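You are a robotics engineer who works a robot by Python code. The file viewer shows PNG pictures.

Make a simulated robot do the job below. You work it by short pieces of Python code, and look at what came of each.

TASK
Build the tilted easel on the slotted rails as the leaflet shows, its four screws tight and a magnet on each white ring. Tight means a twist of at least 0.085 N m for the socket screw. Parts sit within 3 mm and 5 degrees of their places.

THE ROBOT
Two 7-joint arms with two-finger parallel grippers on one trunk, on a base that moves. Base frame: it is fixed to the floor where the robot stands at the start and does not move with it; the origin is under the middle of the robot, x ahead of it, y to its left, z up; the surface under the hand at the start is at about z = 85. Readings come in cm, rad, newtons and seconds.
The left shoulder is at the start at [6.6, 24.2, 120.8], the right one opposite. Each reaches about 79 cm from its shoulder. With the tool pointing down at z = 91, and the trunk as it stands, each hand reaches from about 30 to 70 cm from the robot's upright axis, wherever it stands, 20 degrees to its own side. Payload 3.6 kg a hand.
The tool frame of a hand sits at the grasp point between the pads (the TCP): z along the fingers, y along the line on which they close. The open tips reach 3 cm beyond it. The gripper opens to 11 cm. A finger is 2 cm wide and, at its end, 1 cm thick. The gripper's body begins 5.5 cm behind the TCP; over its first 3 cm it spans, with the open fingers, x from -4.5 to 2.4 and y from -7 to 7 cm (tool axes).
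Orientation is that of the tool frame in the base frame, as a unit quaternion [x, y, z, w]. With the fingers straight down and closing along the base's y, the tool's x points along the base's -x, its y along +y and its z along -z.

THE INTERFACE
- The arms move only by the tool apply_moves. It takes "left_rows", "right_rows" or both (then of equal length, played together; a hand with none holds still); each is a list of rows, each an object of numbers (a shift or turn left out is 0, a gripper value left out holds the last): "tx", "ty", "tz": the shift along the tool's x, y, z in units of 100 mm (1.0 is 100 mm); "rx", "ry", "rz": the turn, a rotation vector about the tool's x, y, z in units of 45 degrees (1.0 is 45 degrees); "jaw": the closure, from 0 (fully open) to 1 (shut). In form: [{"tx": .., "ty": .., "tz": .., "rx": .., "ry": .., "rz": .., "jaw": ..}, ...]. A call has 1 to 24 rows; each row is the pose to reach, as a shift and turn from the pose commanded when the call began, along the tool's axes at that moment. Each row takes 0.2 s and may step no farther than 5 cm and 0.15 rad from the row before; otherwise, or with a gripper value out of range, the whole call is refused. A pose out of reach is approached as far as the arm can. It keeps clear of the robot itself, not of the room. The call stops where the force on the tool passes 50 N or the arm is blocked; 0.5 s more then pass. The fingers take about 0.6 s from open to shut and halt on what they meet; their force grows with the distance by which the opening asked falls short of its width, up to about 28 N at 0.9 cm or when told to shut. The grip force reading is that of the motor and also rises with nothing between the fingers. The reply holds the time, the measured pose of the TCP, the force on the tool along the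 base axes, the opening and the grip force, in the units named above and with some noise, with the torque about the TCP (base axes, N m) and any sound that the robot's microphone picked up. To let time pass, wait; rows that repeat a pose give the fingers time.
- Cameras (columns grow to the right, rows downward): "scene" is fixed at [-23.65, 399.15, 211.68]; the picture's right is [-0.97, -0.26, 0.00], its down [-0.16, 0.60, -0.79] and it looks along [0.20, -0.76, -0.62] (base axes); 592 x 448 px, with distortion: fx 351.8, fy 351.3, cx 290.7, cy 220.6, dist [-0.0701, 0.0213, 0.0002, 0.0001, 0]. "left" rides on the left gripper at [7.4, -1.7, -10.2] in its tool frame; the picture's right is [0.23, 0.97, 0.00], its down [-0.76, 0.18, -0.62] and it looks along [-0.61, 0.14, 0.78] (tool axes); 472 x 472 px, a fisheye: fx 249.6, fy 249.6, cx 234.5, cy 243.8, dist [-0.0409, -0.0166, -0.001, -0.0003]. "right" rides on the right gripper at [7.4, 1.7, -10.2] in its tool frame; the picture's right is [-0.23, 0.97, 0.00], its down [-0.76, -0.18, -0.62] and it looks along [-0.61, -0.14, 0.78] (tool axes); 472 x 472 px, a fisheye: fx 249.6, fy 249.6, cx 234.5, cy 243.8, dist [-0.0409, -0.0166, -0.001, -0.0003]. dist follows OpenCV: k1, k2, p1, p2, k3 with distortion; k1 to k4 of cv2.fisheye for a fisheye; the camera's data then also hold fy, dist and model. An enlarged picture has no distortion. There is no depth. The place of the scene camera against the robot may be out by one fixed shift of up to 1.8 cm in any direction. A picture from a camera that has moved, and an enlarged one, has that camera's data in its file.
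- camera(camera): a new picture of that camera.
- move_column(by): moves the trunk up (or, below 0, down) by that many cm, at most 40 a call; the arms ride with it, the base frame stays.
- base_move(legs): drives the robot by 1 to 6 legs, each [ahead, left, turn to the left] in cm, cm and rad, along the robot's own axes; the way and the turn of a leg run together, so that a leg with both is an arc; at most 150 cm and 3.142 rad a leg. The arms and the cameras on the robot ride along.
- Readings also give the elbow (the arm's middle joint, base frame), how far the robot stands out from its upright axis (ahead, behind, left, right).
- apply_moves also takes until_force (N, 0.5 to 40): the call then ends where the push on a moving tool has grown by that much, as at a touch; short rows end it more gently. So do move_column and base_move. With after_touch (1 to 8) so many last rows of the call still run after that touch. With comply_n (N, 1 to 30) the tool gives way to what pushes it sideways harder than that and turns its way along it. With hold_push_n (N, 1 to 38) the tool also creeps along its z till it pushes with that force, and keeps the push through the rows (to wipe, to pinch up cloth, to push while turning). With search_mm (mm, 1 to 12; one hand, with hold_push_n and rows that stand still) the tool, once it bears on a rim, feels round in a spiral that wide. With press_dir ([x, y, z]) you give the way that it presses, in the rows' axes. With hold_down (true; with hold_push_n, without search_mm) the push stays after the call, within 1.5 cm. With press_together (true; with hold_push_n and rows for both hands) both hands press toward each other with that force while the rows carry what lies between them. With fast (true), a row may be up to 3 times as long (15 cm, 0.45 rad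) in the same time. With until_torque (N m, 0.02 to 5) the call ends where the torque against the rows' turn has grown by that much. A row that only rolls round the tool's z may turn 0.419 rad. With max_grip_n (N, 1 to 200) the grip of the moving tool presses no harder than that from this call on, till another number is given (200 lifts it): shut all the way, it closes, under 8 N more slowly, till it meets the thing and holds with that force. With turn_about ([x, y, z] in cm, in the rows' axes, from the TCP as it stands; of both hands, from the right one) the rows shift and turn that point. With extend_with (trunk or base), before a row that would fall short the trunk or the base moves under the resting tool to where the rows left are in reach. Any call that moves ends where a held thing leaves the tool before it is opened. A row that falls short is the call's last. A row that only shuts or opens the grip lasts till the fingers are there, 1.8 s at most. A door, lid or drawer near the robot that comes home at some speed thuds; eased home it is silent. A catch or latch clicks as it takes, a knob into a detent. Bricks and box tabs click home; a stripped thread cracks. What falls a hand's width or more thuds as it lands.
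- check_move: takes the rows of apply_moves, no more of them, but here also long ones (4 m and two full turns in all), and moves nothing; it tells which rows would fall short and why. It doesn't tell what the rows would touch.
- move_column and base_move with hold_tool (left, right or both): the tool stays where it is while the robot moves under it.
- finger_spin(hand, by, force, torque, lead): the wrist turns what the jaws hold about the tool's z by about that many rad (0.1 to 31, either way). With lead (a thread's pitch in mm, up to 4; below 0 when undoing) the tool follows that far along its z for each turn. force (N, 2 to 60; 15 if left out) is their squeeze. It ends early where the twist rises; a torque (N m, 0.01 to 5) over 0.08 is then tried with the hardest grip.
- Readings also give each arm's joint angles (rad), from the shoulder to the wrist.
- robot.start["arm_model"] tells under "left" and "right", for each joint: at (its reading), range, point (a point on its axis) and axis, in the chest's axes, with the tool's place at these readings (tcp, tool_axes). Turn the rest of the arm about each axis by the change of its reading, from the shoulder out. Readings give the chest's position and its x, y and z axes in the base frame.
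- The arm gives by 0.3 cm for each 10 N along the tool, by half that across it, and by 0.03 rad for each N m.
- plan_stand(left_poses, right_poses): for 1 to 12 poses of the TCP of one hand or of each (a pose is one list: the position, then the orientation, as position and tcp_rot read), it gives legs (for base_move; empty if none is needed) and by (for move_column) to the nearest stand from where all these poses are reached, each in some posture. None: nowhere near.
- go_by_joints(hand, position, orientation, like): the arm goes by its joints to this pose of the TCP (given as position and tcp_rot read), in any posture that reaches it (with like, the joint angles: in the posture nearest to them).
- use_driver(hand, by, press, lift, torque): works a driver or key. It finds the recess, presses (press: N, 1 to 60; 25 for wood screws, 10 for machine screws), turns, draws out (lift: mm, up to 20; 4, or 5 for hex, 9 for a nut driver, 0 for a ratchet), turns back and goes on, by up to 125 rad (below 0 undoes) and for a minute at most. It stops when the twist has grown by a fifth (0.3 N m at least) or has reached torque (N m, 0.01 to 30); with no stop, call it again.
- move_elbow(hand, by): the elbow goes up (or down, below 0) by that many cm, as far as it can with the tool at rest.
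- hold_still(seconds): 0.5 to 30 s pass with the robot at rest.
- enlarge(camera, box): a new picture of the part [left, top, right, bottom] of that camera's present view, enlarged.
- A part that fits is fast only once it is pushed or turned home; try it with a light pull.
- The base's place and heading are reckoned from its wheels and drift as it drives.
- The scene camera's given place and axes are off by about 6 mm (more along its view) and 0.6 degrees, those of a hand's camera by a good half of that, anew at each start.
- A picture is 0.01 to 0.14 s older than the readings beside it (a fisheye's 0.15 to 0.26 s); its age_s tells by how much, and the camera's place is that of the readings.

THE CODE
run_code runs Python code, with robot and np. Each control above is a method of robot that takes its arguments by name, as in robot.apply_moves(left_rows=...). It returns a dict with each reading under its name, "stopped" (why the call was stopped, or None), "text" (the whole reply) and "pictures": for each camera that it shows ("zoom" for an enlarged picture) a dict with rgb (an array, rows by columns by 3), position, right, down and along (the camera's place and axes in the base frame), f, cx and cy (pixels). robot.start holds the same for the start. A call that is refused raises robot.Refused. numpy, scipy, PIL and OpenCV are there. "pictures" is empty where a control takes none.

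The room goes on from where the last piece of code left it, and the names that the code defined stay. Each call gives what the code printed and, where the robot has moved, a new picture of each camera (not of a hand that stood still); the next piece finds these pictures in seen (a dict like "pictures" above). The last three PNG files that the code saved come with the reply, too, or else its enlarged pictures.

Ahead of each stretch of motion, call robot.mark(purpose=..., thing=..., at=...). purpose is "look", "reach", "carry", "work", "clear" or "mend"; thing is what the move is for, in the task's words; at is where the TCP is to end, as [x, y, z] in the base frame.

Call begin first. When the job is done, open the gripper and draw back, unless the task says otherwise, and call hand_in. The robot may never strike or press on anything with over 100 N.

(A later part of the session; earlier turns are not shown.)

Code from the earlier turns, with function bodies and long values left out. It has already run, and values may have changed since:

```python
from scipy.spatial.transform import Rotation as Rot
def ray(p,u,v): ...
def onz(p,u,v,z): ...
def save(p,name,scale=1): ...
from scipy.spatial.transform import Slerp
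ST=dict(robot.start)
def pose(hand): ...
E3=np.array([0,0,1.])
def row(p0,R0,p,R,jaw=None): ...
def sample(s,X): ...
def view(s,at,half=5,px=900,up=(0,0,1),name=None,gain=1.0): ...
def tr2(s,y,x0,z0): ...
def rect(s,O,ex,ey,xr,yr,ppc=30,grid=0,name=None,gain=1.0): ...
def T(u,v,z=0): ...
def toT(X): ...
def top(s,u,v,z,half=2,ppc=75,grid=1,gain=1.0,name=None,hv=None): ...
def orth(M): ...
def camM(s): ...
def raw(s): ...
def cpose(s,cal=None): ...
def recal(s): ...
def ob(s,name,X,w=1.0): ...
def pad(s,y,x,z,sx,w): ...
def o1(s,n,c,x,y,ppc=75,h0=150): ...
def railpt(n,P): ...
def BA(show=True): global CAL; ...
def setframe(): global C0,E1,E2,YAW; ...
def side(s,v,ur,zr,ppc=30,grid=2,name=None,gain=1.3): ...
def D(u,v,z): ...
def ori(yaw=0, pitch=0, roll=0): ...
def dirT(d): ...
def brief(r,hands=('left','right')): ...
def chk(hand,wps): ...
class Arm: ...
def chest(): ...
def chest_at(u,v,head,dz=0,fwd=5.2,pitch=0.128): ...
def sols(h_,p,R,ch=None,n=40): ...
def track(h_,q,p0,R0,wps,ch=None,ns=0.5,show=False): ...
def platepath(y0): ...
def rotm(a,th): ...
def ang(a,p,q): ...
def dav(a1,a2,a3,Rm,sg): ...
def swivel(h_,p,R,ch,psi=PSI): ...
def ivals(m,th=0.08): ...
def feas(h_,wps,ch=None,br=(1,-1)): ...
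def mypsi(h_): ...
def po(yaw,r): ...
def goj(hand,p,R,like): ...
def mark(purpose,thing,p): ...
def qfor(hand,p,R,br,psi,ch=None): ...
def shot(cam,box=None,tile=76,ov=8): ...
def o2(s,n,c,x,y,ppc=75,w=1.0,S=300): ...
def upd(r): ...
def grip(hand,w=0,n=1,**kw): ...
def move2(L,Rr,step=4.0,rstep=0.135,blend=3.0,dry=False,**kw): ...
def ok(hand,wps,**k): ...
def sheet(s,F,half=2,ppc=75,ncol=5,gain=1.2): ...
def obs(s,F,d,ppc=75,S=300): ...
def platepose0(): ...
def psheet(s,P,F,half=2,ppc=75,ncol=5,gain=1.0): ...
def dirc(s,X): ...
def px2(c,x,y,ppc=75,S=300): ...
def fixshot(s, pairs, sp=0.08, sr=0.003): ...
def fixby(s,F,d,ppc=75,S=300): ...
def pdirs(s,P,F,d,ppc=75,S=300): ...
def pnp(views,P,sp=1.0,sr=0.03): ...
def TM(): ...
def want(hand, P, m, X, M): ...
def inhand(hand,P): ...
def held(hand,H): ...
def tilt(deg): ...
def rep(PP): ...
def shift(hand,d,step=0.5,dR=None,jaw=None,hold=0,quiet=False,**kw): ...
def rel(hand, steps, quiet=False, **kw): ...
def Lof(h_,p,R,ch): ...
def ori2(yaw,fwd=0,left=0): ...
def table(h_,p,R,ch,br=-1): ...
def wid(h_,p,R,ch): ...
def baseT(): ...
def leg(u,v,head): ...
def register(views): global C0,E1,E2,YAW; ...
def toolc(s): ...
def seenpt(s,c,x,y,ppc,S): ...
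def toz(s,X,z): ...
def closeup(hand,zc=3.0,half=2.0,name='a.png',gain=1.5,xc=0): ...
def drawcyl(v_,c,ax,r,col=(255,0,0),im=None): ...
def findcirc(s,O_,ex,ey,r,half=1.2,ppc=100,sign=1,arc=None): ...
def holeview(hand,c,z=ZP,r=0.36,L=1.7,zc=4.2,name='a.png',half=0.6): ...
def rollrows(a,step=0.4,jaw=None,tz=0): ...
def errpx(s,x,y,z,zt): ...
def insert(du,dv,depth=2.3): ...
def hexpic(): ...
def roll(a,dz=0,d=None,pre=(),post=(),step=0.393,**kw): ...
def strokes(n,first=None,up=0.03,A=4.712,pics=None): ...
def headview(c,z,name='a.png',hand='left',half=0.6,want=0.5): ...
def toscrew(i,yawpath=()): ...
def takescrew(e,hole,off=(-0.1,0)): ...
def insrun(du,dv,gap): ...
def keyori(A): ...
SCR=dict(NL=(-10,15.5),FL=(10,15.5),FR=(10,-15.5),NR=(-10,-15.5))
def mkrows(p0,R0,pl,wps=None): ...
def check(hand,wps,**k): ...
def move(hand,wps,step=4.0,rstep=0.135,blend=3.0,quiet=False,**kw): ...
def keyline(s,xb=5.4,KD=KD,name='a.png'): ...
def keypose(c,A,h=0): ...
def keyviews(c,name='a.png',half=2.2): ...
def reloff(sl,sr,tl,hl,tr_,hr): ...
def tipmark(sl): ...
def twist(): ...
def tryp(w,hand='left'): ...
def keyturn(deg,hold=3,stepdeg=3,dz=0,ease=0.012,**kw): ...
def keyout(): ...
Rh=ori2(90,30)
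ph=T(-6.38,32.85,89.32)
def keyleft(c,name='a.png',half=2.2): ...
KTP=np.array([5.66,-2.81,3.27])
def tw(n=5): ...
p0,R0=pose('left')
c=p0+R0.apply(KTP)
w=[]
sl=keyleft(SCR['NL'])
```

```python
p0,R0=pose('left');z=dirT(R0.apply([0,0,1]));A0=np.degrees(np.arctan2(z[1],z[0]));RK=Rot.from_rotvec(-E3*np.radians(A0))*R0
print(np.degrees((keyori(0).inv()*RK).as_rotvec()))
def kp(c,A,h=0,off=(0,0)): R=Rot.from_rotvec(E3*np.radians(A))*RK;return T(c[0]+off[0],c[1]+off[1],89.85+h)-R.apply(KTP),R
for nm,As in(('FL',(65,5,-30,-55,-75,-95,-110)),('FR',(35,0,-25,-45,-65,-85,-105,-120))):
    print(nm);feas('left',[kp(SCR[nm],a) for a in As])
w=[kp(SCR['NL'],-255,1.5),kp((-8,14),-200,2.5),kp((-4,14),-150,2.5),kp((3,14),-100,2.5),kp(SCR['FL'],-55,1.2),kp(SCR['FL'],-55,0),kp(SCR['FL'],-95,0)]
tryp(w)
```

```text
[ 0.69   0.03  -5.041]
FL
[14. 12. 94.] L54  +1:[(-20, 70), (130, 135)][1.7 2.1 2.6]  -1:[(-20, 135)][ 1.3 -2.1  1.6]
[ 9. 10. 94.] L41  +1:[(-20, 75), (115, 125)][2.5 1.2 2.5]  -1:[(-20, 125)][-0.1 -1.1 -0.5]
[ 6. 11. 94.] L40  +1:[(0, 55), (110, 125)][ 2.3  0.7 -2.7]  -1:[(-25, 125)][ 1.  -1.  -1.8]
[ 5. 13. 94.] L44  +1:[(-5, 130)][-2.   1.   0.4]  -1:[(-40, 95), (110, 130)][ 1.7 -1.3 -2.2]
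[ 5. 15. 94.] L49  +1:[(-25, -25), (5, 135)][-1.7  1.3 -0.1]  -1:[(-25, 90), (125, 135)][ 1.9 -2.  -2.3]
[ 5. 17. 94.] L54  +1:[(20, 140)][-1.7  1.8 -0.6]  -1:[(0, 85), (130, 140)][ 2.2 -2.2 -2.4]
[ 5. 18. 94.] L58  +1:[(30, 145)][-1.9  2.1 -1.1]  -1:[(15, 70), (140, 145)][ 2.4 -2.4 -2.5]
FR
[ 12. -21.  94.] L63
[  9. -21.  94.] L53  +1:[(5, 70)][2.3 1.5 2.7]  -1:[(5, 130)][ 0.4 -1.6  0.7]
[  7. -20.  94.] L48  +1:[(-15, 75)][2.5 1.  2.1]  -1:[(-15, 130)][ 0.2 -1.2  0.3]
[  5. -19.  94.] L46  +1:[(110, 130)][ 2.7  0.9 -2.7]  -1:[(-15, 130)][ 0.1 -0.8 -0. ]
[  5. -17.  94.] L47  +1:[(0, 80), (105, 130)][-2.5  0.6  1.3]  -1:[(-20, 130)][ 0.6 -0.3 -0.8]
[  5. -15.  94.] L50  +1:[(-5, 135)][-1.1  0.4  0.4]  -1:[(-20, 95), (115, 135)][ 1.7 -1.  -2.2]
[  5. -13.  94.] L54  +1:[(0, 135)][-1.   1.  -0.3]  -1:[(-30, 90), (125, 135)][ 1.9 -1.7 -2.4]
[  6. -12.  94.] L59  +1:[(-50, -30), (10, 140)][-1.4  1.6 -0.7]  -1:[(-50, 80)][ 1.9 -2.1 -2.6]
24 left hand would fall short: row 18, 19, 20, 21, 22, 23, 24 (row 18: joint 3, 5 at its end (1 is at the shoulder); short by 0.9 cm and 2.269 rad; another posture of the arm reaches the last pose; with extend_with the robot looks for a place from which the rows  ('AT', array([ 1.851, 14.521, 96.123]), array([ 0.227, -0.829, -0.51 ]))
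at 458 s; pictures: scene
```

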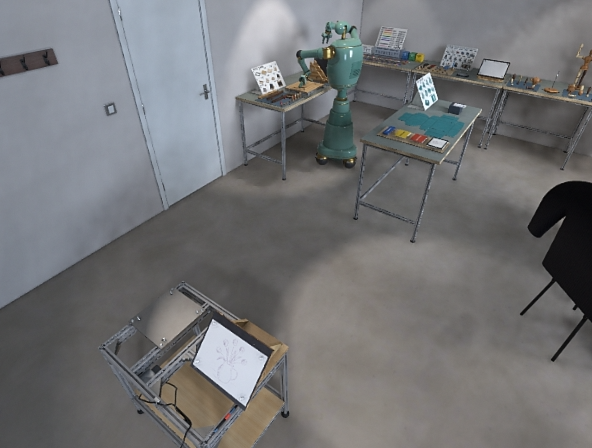

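```python
w=[kp(SCR['NL'],-255,1.5),kp((-8,8),-200,2.5),kp((-3,-3),-150,2.5),kp((5,-12),-110,2.5),kp(SCR['FR'],-82,1.2),kp(SCR['FR'],-82,0),kp(SCR['FR'],-115,0)]
feas('left',w,br=(1,));tryp(w)
w2=w+[kp(SCR['FR'],-110,1.5),kp((10,-10),-65,2.5),kp((10,3),-25,2.5),kp(SCR['FL'],9,1.2),kp(SCR['FL'],-30,0)]
def trylong(w,hand='left'):
    p0,R0=pose(hand);r=robot.check_move(**{hand+'_rows':[row(p0,R0,q[0],q[1],None) for q in w]});print(r['text'][:400])
trylong(w2)
```

```text
[-5. 16. 96.] L47  +1:[(-20, -20), (115, 130)][-2.5  2.4 -2.3]
[-5. 13. 97.] L53  +1:[(100, 135)][-2.   2.4 -2. ]
[-5.  2. 97.] L52  +1:[(45, 135)][-1.5  1.9 -1. ]
[ 0. -9. 97.] L50  +1:[(-25, -20), (10, 135)][-1.1  1.  -0.2]
[  5. -15.  96.] L48  +1:[(-5, 135)][-1.3  0.4  0.6]
[  5. -15.  94.] L49  +1:[(-5, 135)][-1.2  0.4  0.5]
[  6. -12.  94.] L57  +1:[(-40, -30), (5, 135)][-1.   1.3 -0.6]
24 every row is in reach 
left hand would fall short: row 9 (row 9: the arm is stretched; short by 1.6 cm and 5.114 rad; another posture of the arm reaches the last pose; with extend_with the robot looks for a place from which the rows are in reach)
at 458 s; pictures: scene
```

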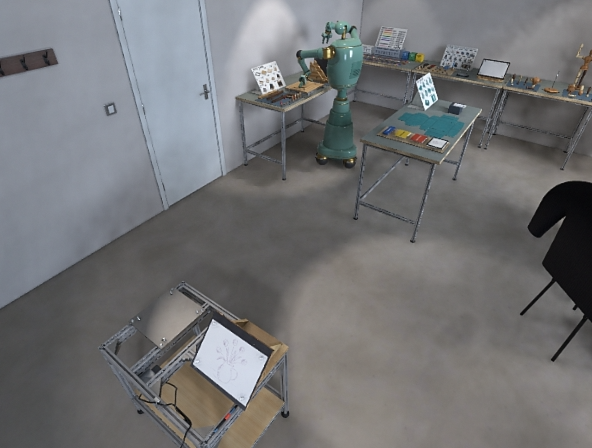

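```python
w=[kp((-8,8),-200,2.5),kp((-3,-3),-150,2.5),kp((5,-12),-112,2.5),kp(SCR['FR'],-87,1.0,(-0.2,0))]
mark('carry','hex key',w[-1][0])
keyout();move('left',w)
sl,sr=keyviews(SCR['FR']);print(tipmark(sl),toT(sl['tcp'][0]+sl['tcp'][1].apply(KTP)))
```

```text
None [0.4, -0.5, -0.6] 0.41
left T [  4.411 -14.897  95.52 ] z [ 0.048 -0.862 -0.505] y [ 0.114 -0.497  0.86 ] F [0.2 0.6 0.3] M [ 0.01 -0.02  0.  ] w 0.41 g 27.6
   elbow [-14.5  23.9 111.2] q [0.803, 0.496, -1.159, 1.426, -1.613, 0.738, 0.44]
t 463.9 stopped: None chest [21.68, 7.09, 131.51] base [20.04, 8.15, -0.515]
  | left joints allow a turn about the tool's z of: [3.316, -2.618]
[424.278 322.262] [  9.854 -15.668  90.892]
at 464 s; pictures: scene, left, a.png
```

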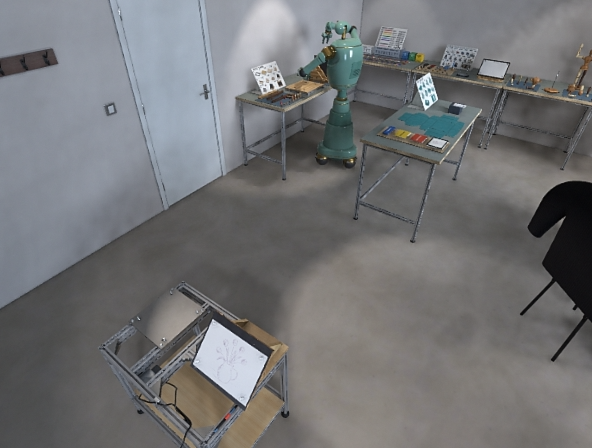

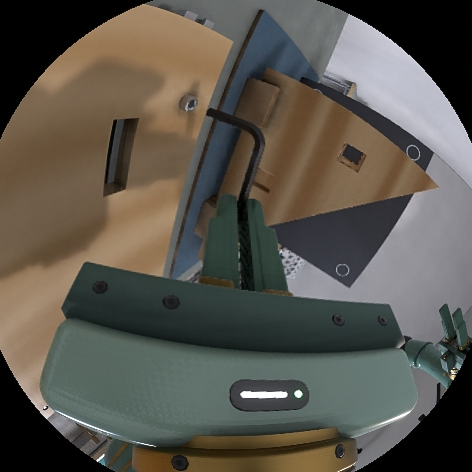

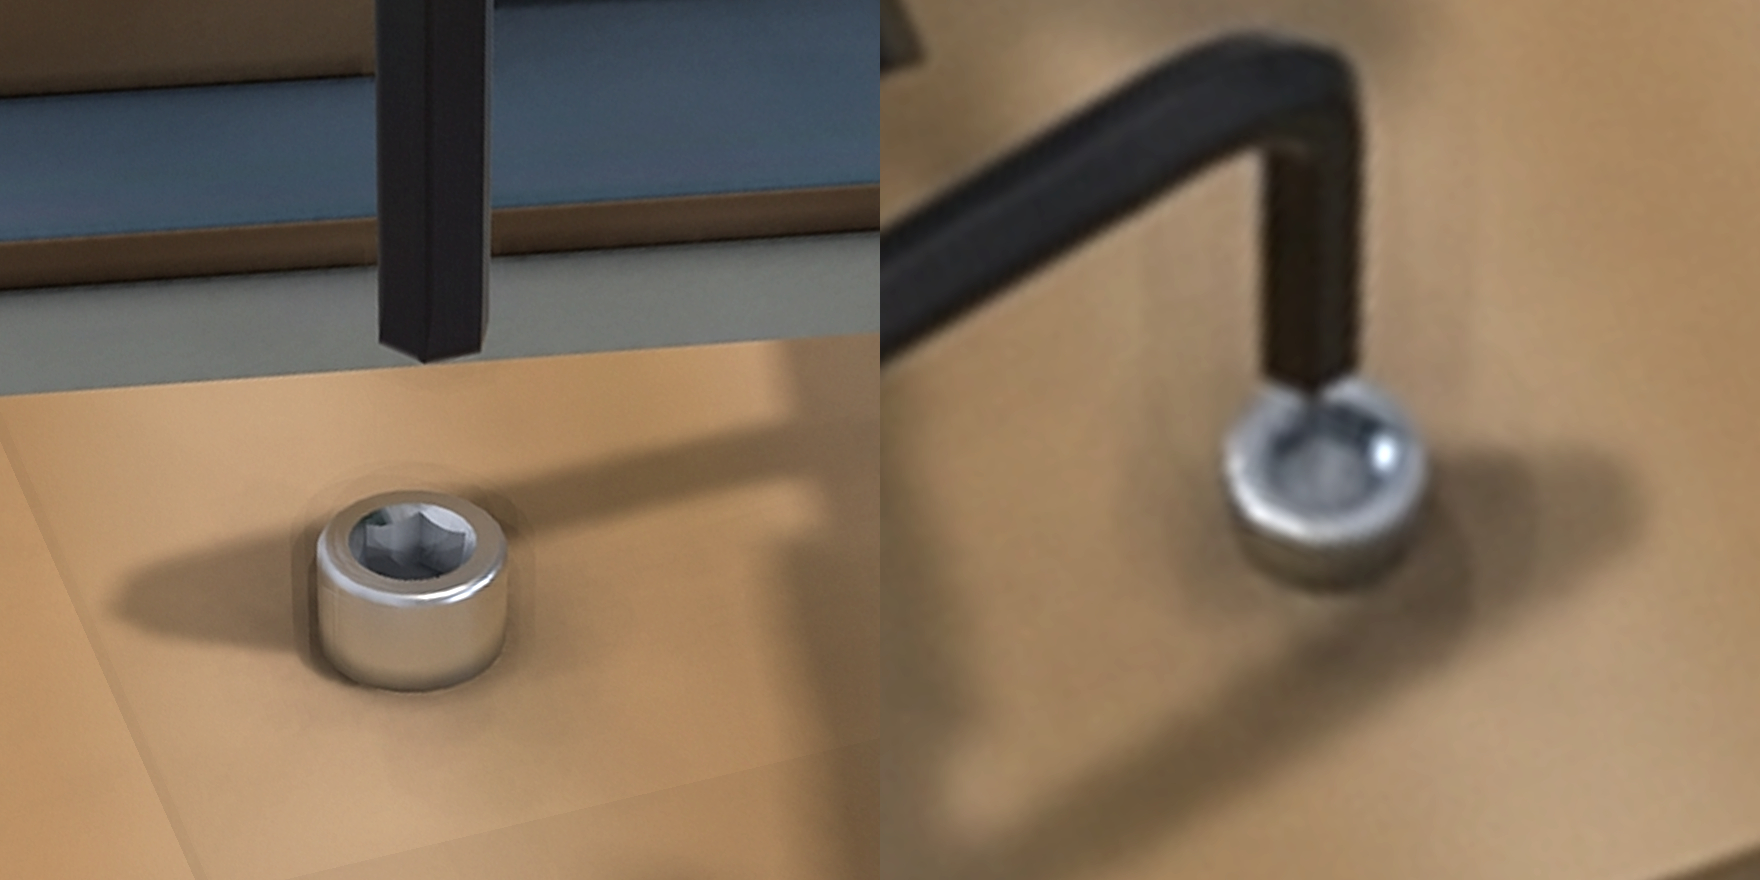

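```python
d=reloff(sl,sr,(435,329),(412,541),(1311,352),(1325,463))
dd=dirT(d);h0=dd[2]
mark('work','far-right socket screw',pose('left')[0]+d-E3*0.3)
r=rel('left',[(D(dd[0]*0.7,dd[1]*0.7,h0*0.4),)]+[(D(dd[0],dd[1],z),) for z in(h0+0.35,h0+0.1,h0-0.08,h0-0.2,h0-0.32)],until_force=4)
sl,sr=keyviews(SCR['FR']);print(tipmark(sl),toT(sl['tcp'][0]+sl['tcp'][1].apply(KTP)))
```

```text
tip [  9.819 -15.382  91.028] [0.018 0.018] socket [  9.917 -15.382  89.761] [0.039 0.039] offset [ 0.097 -0.    -1.267] tip in tool [ 5.645 -2.839  2.953]
left T [  4.524 -14.715  93.95 ] z [ 0.044 -0.862 -0.504] y [ 0.115 -0.497  0.86 ] F [-1.6  0.2  0.4] M [-0.02  0.   -0.02] w 0.41 g 27.6
   elbow [-14.9  22.9 110.4] q [0.782, 0.471, -1.15, 1.368, -1.58, 0.744, 0.361]
t 465.3 stopped: None chest [21.66, 7.09, 131.51] base [20.04, 8.15, -0.515]
  | left joints allow a turn about the tool's z of: [3.316, -2.618]
[413.161 585.272] [  9.928 -15.568  89.407]
at 465 s; pictures: scene, left, a.png
```

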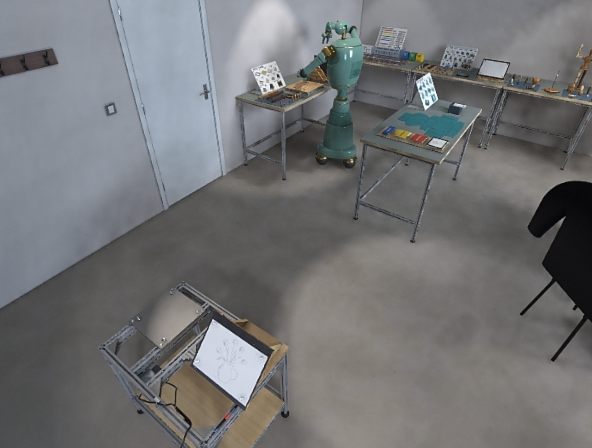

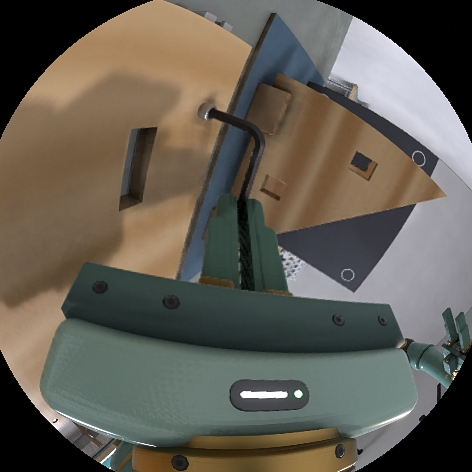

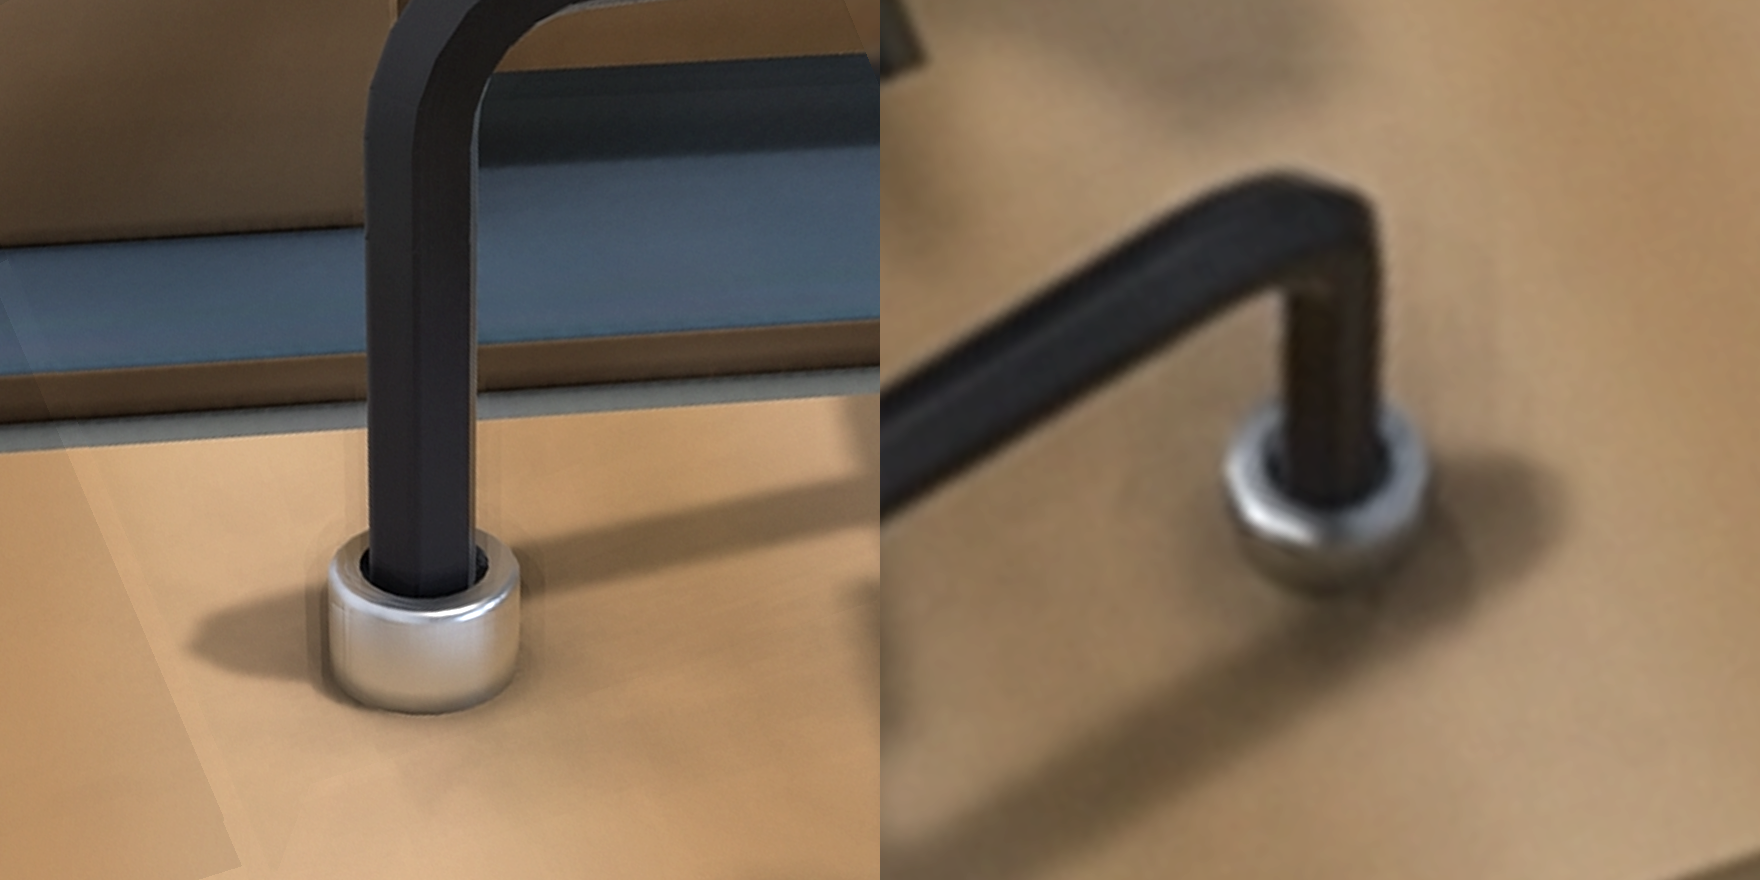

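```python
KTP=np.array([5.68,-2.83,3.08]);ST.pop('left_mean force',None)
keyturn(34,hold=3,stepdeg=3,dz=-0.12,until_torque=0.3);tw(2)
print(mypsi('left'),ST['left_joint angles'])
w=[kp(SCR['FR'],-115,1.5),kp((10,-10),-70,2.5),kp((10,3),-25,2.5),kp(SCR['FL'],1,1.2),kp(SCR['FL'],-35,0)];tryp(w)
w=[kp(SCR['FR'],-115,1.5),kp((10,0),-85,2.5),kp(SCR['FL'],-59,1.2),kp(SCR['FL'],-59,0),kp(SCR['FL'],-95,0)];tryp(w)
```

```text
A -120.8 twist 0.183 Mz 0.00 [-2.2 -2.5  3.3] w 0.41 q [-1.417, 1.628, -0.714] None []
twist 0.165 +- 0.014 [0.152 0.179] [-2.04  -2.067  2.69 ]
75.0 [1.056, 0.209, -1.306, 0.62, -1.417, 1.63, -0.716]
21 every row is in reach 
14 every row is in reach
at 469 s; pictures: scene, left
```

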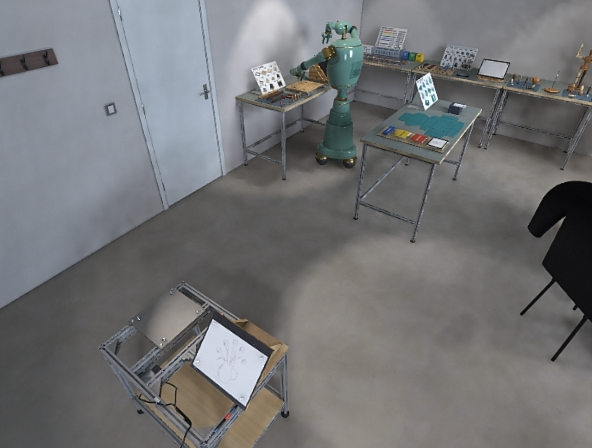

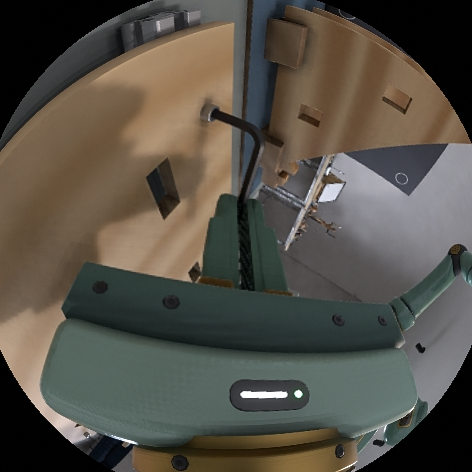

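```python
w=[kp((10,-10),-70,2.5),kp((10,3),-25,2.5),kp(SCR['FL'],2,1.0,(-0.2,0))]
mark('carry','hex key',w[-1][0])
keyout();move('left',w);print(mypsi('left'))
sl,sr=keyviews(SCR['FL']);print(tipmark(sl),toT(sl['tcp'][0]+sl['tcp'][1].apply(KTP)))
```

```text
None [0.5, -0.4, -1.3] 0.41
left T [ 8.775 10.142 95.06 ] z [ 0.86   0.029 -0.509] y [0.504 0.111 0.857] F [-0.1  1.1  0.7] M [ 0.01 -0.04 -0.01] w 0.41 g 28.1
   elbow [-19.4  34.2 113.7] q [0.691, 0.876, -1.316, 1.918, 0.148, -1.374, 0.541]
t 475.5 stopped: None chest [21.89, 7.07, 131.21] base [20.04, 8.15, -0.515]
  | left joints allow a turn about the tool's z of: [4.363, -4.014]
80.0
[474.159 406.108] [ 9.607 15.355 90.608]
at 475 s; pictures: scene, left, a.png
```

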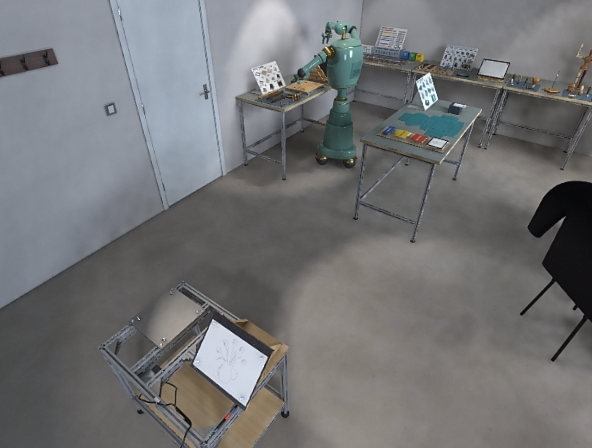

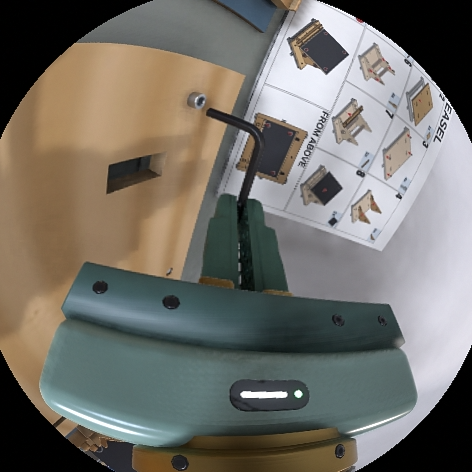

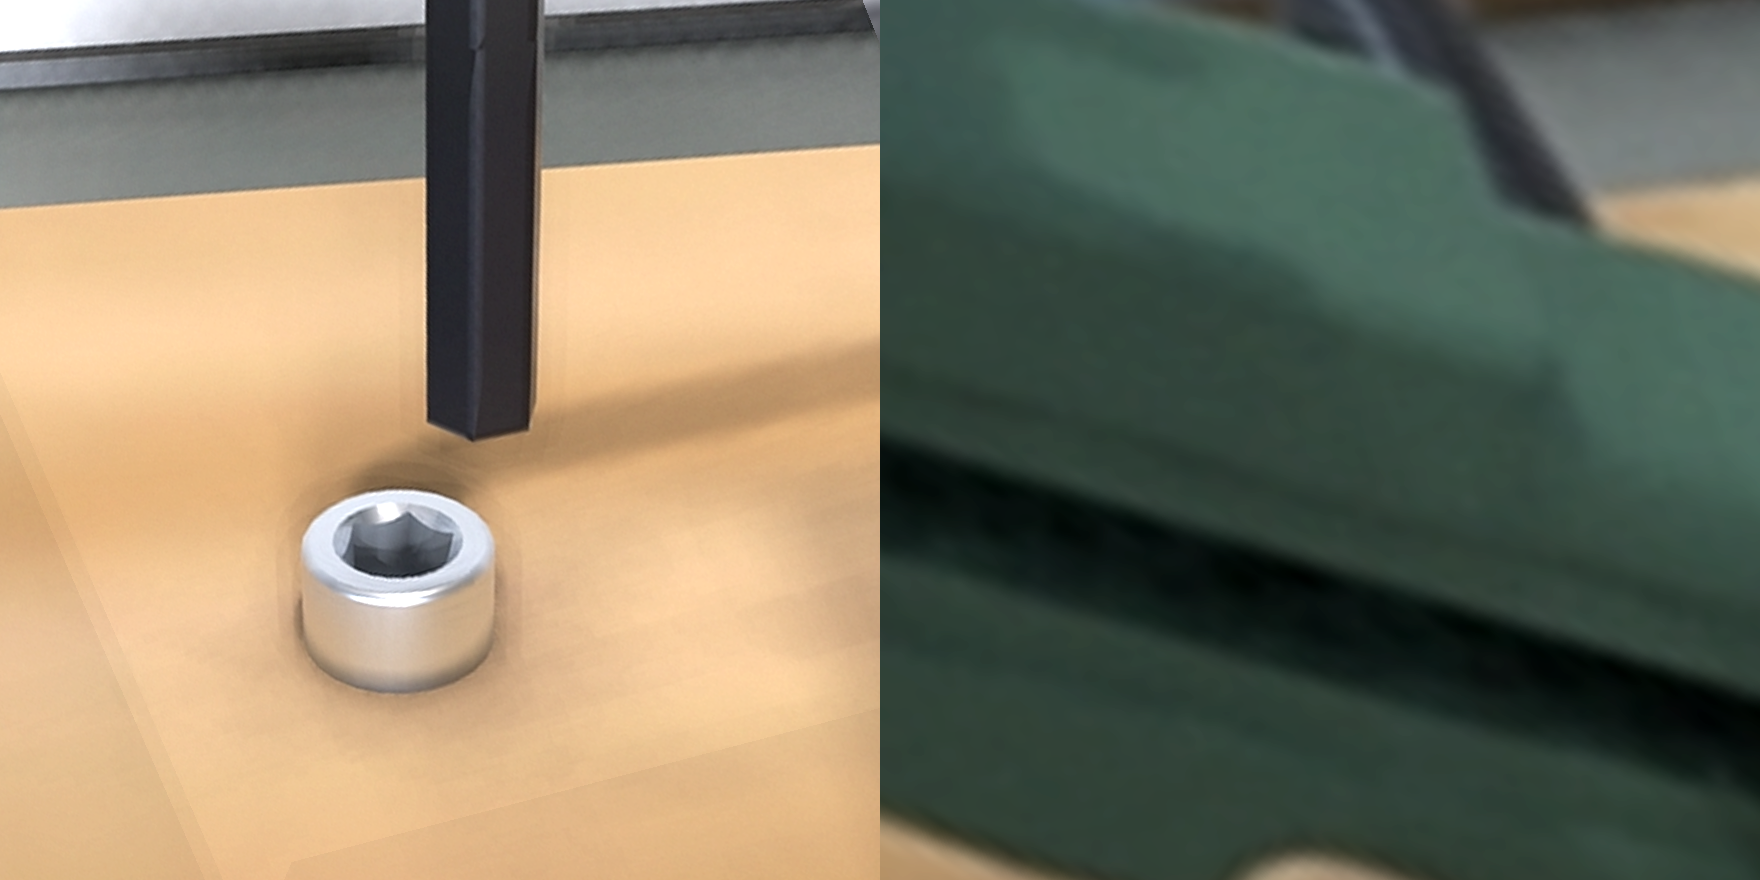

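```python
p,R=sl['tcp'];cp=sl['v']['position'];d=ray(sl['v'],482,409);d=d[1] if isinstance(d,tuple) else d
dl=R.inv().apply(d);cl=R.inv().apply(cp-p);k=cl+dl*(3.05-cl[2])/dl[2];tip=p+R.apply(k);print(k,toT(tip))
X=T(9.8,15.5,90.3)
for z in(89.65,89.75,89.85):
    a=onz(sl['v'],398,540,z);print(toT(a),dirT(a-tip),'expected head px',200*0.977*np.linalg.norm(X-cp)/np.linalg.norm(a-cp))
dd=dirT(onz(sl['v'],398,540,89.75)-tip);h0=dd[2]
mark('work','far-left socket screw',pose('left')[0]+D(*dd)-E3*0.3)
r=rel('left',[(D(dd[0]*0.7,dd[1]*0.7,h0*0.25),)]+[(D(dd[0],dd[1],z),) for z in(h0+0.35,h0+0.1,h0-0.08,h0-0.2,h0-0.34)],until_force=4)
sl=keyleft(SCR['FL']);print(tipmark(sl),toT(sl['tcp'][0]+sl['tcp'][1].apply(KTP)))
```

```text
[ 5.649 -2.849  3.05 ] [ 9.575 15.321 90.609]
[ 9.877 15.705 89.65 ] [ 0.302  0.384 -0.959] expected head px 189.90271348846716
[ 9.736 15.721 89.75 ] [ 0.162  0.4   -0.859] expected head px 192.19509831778015
[ 9.596 15.737 89.85 ] [ 0.021  0.416 -0.759] expected head px 194.54350381763092
left T [ 9.138 10.398 94.26 ] z [ 0.861  0.029 -0.508] y [0.502 0.108 0.858] F [-0.3 -0.6  0.9] M [ 0.08 -0.   -0.03] w 0.41 g 27.7
   elbow [-19.7  34.3 113.7] q [0.686, 0.873, -1.321, 1.887, 0.122, -1.339, 0.541]
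t 477.1 stopped: stopped in row 6 (left hand): the force on the tool changed by as much as was asked; the commanded pose now lies on the row's line, as far along as the tool got chest [21.87, 7.07, 131.21] base [20.04, 8.15, -0.515]
  | left joints allow a turn about the tool's z of: [4.363, -4.014]
  | stopped in row 6 (left hand): the force on the tool changed by as much as was asked; the commanded pose now lies on the row's line, as far along as the tool got
[387.974 513.771] [ 9.865 15.755 89.846]
at 477 s; pictures: scene, left, a.png
```

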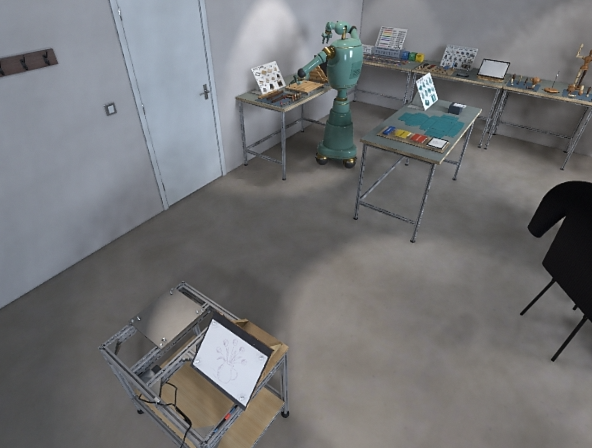

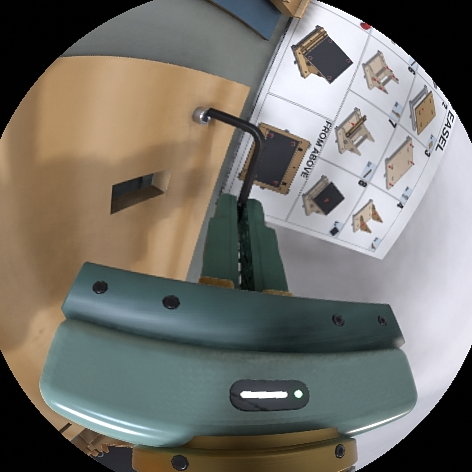

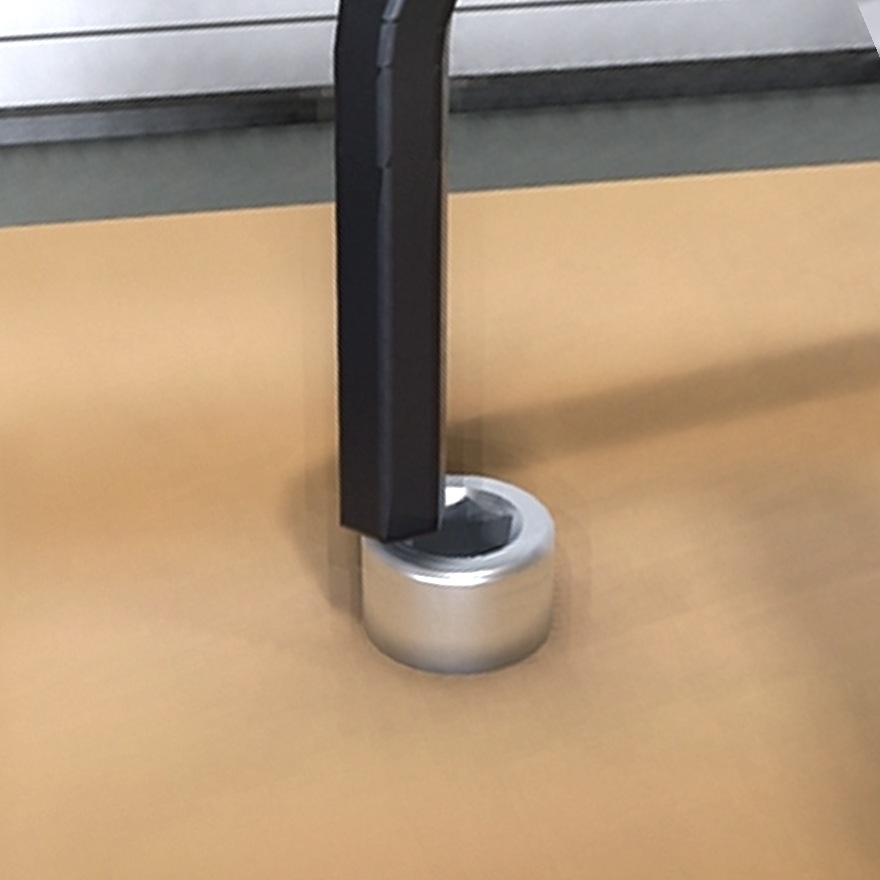

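```python
rt=dirT(sl['v']['right']);al=dirT(sl['v']['along']);al[2]=0;al/=np.linalg.norm(al);a,b,_=rt*0.31-al*0.05;print(a,b)
r=rel('left',[(D(a/2,b/2,0.08),),(D(a,b,0.06),),(D(a,b,-0.06),),(D(a,b,-0.2),),(D(a,b,-0.36),)],until_force=4.5)
sl=keyleft(SCR['FL']);print(tipmark(sl),toT(sl['tcp'][0]+sl['tcp'][1].apply(KTP)))
```

```text
-0.10172602978344589 -0.29707207015217274
left T [ 8.9   10.008 93.87 ] z [ 0.86   0.026 -0.51 ] y [0.505 0.109 0.856] F [ 1.7 -0.5  0.8] M [-0.   -0.05 -0.07] w 0.41 g 28.4
   elbow [-19.8  34.3 113.3] q [0.679, 0.866, -1.321, 1.881, 0.112, -1.337, 0.548]
t 478.5 stopped: None chest [21.91, 7.06, 131.21] base [20.04, 8.15, -0.515]
  | left joints allow a turn about the tool's z of: [4.363, -4.014]
[440.343 581.205] [ 9.787 15.498 89.468]
at 478 s; pictures: scene, left, a.png
```

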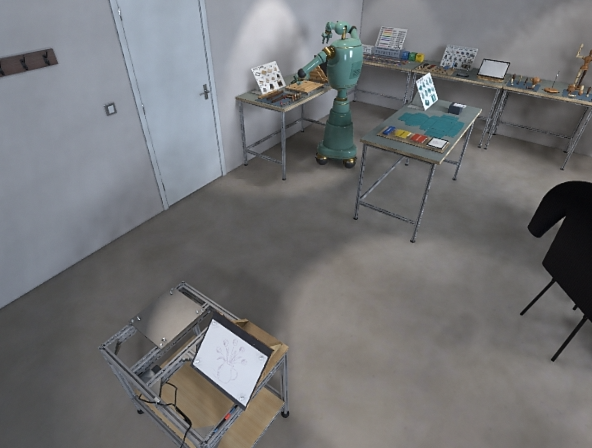

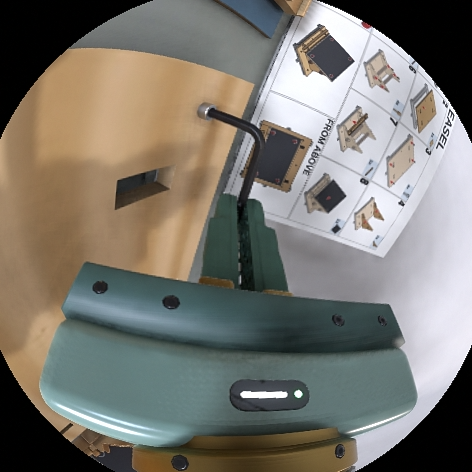

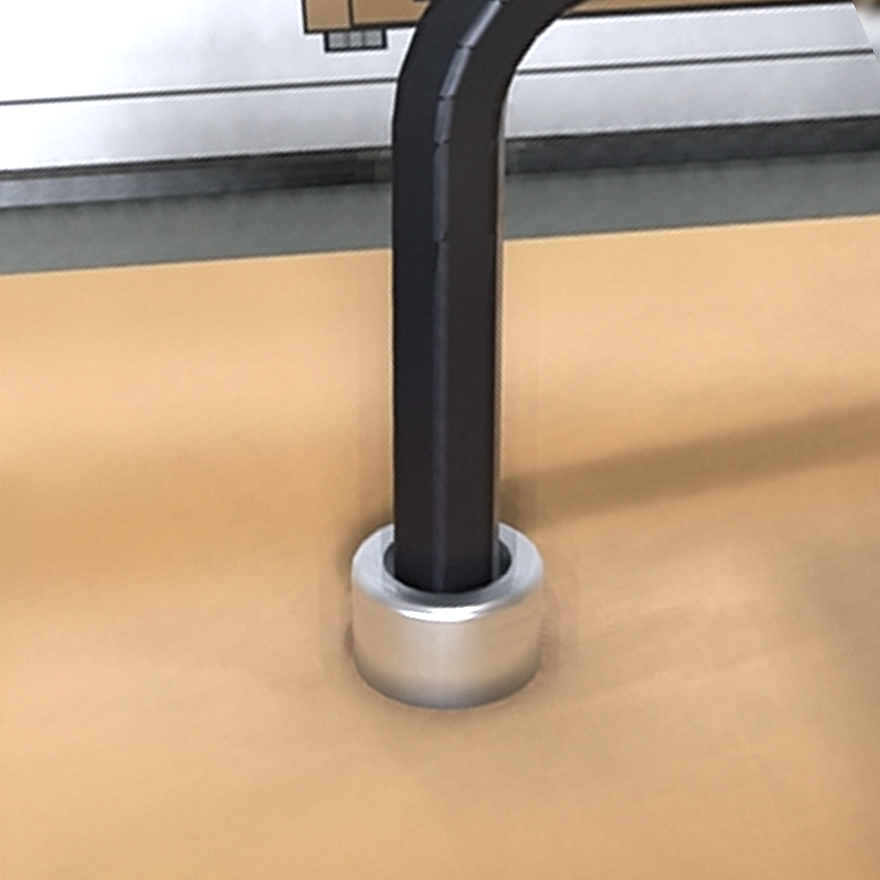

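```python
ST.pop('left_mean force',None)
keyturn(35,hold=3,stepdeg=3,dz=-0.13,until_torque=0.3);tw(2)
print(mypsi('left'),ST['left_joint angles'])
p0,R0=pose('left');print(np.degrees((R0.inv()*Rh).as_rotvec()),np.degrees((R0.inv()*Rh).magnitude()))
print(dirT(Rh.apply([1,0,0])),dirT(Rh.apply([0,1,0])),dirT(Rh.apply([0,0,1])))
```

```text
A -33.3 twist 0.272 Mz 0.08 [ 3.3 -1.7  0.6] w 0.42 q [-0.356, -0.44, 0.3] None []
twist 0.205 +- 0.007 [0.198 0.211] [ 3.325 -1.863  0.48 ]
100.0 [0.744, 1.148, -1.45, 1.878, -0.354, -0.438, 0.297]
[ 35.161 -38.402 153.409] 162.0042868347943
[-0. -1. -0.] [-0.866  0.    -0.5  ] [ 0.5    0.    -0.866]
at 483 s; pictures: scene, left
```

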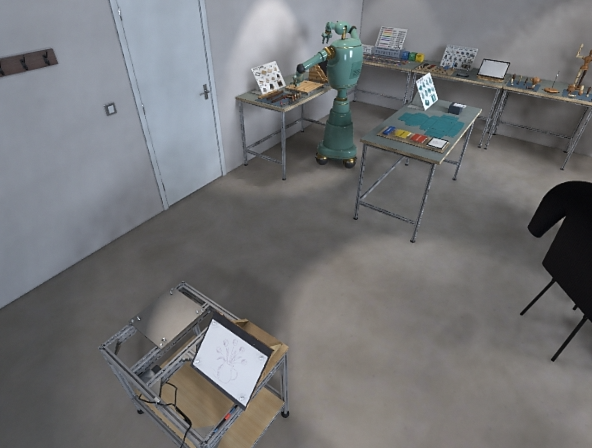

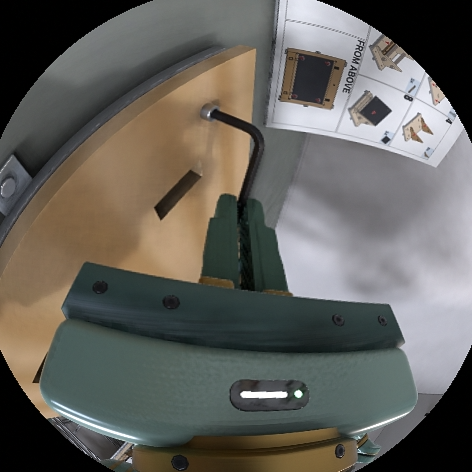

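```python
beta=np.radians(8);Rh2=Rh*Rot.from_rotvec([0,-beta,0])
kg=np.array([0,0,2.29]);keyhome=ph+Rh.apply(kg)+D(1.0,0,0);ph2=keyhome-Rh2.apply(kg);print(toT(keyhome),toT(ph2))
p0,R0=pose('left')
sl_=Slerp([0,1],Rot.concatenate([R0,Rh2]))
w=[(p0+E3*1.5,R0),(T(2,17,99),sl_(0.25)),(T(-3,26,99),sl_(0.7)),(ph2-Rh2.apply([0,0,1])*2+E3*3.5,Rh2),(ph2,Rh2)]
feas('left',w,br=(-1,));tryp(w)
```

```text
[-4.235 32.85  87.337] [-5.369 32.531 89.301]
[ 6. 11. 95.] L39  -1:[(-25, 125)][ 1.1 -1.1 -1.8]
[ 2. 17. 99.] L36  -1:[(-30, 115)][ 1.4 -1.9 -2.2]
[-3. 26. 99.] L33  -1:[(-40, -20), (80, 100)][ 1.3 -1.  -2.8]
[-6. 32. 95.] L33  -1:[(-25, 95)][ 0.8 -1.9  1.7]
[-5. 33. 89.] L37  -1:[(-25, 95), (125, 125)][ 0.7 -1.5  1.7]
24 every row is in reach
at 483 s; pictures: scene
```

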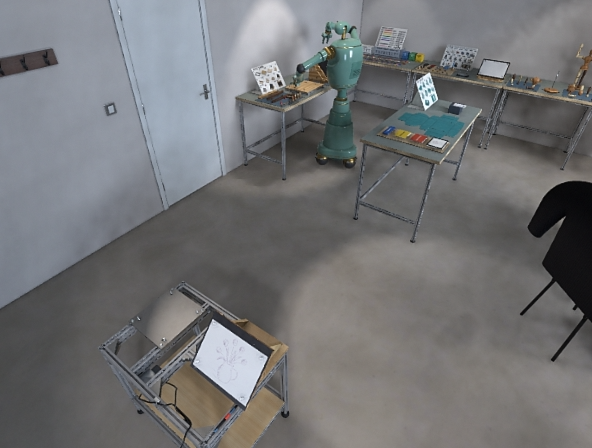

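```python
mark('carry','hex key',ph2)
keyout();move('left',w[1:4]);print(mypsi('left'))
s=shot('left',[90,20,400,300],tile=104);s['tcp']=toolc(s);p,R=s['tcp']
top(s,-5,32,87.05,9,55,grid=1,gain=1.3,name='a.png');tryp([w[-1]])
```

```text
None [0.9, 0.2, -0.5] 0.42
left T [-6.319 32.206 94.53 ] z [ 0.499  0.136 -0.856] y [-0.864 -0.001 -0.504] F [-0.4  0.4 -0.6] M [-0.02  0.   -0.01] w 0.41 g 28.2
   elbow [-30.5  45.1 130.1] q [1.515, 1.599, -2.318, 2.166, 0.531, -0.949, -3.018]
t 489.0 stopped: None chest [21.63, 7.23, 132.26] base [20.04, 8.15, -0.515]
  | left joints allow a turn about the tool's z of: [0.0, -5.934]
119.99999999999999
3 every row is in reach
at 489 s; pictures: scene, left, a.png
```

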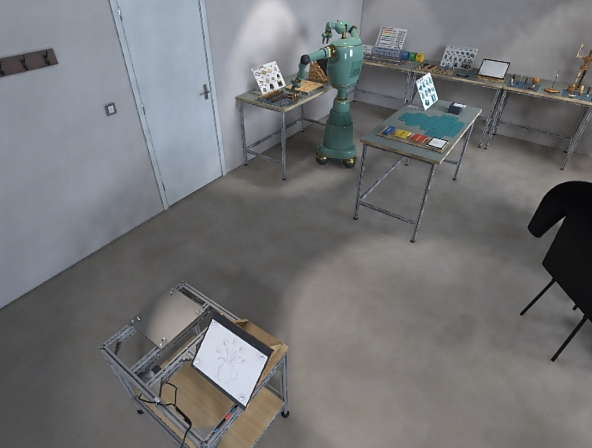

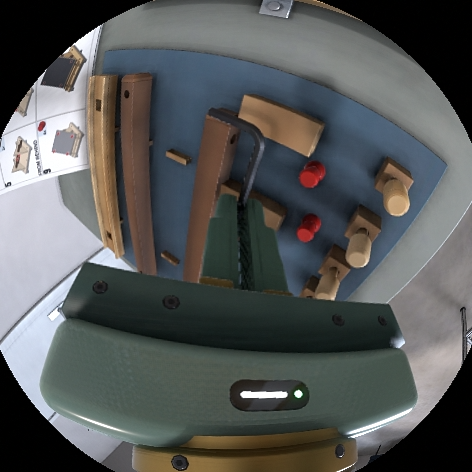

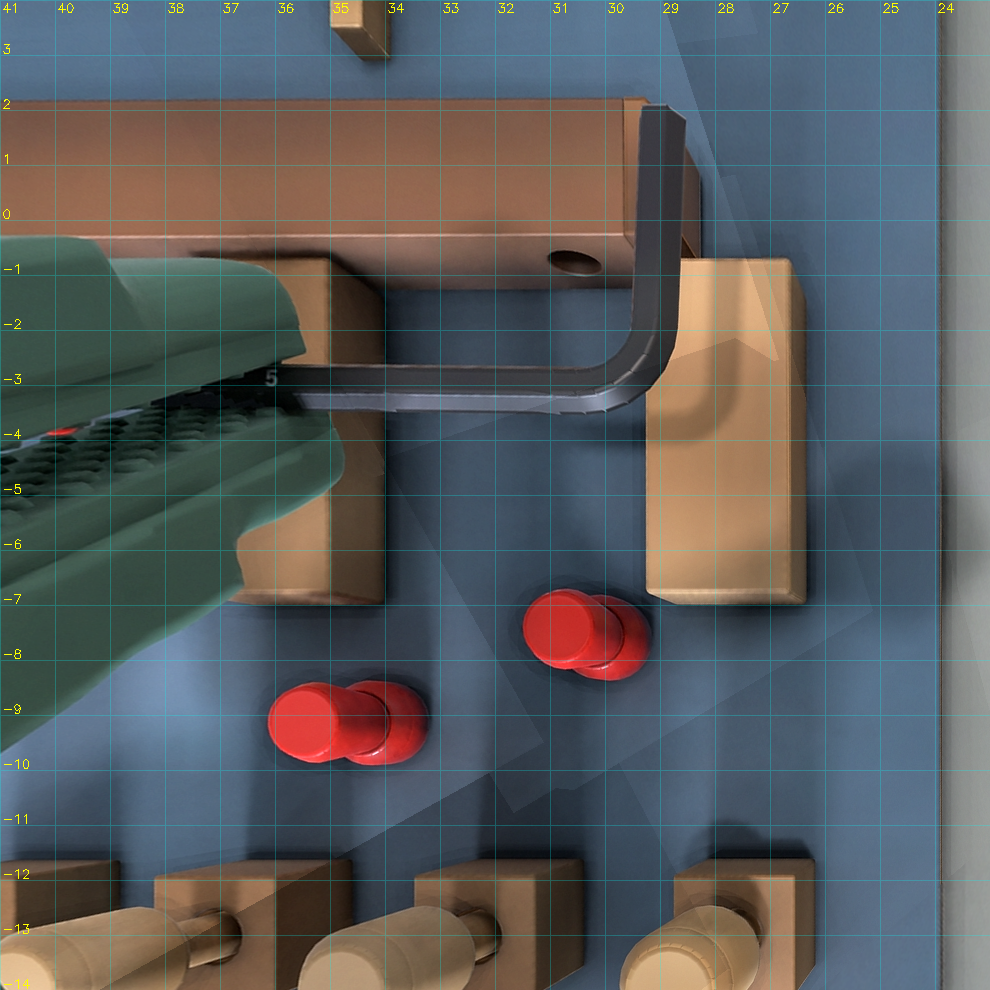

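```python
pt=ph2+D(0,0.2,0)
r=move('left',[(pt+E3*1.5-D(0.3,0,0),Rh2),(pt+E3*0.9,Rh2)],step=2.5,quiet=True)
p0,R0=pose('left');d=pt-p0
r=rel('left',[(d+E3*z,) for z in(0.5,0.25,0.1,-0.05,-0.2)],until_force=2.5)
s=shot('left',[140,60,350,260],tile=105);s['tcp']=toolc(s);p,R=s['tcp']
save(view(s,T(-4,31,87.3),7,1000,gain=1.3)['rgb'],'a.png')
```

```text
left T [-5.513 32.843 89.8  ] z [ 0.499  0.136 -0.856] y [-0.864 -0.001 -0.504] F [-0.3 -0.9 -0.2] M [0.02 0.02 0.  ] w 0.41 g 27.8
   elbow [-26.8  44.2 128.6] q [1.367, 1.454, -2.3, 2.012, 0.365, -0.859, -2.829]
t 491.2 stopped: stopped in row 3 (left hand): the force on the tool changed by as much as was asked; the commanded pose now lies on the row's line, as far along as the tool got chest [21.59, 7.12, 132.05] base [20.04, 8.15, -0.515]
  | left joints allow a turn about the tool's z of: [0.175, -5.934]
  | stopped in row 3 (left hand): the force on the tool changed by as much as was asked; the commanded pose now lies on the row's line, as far along as the tool got
at 491 s; pictures: scene, left, a.png
```

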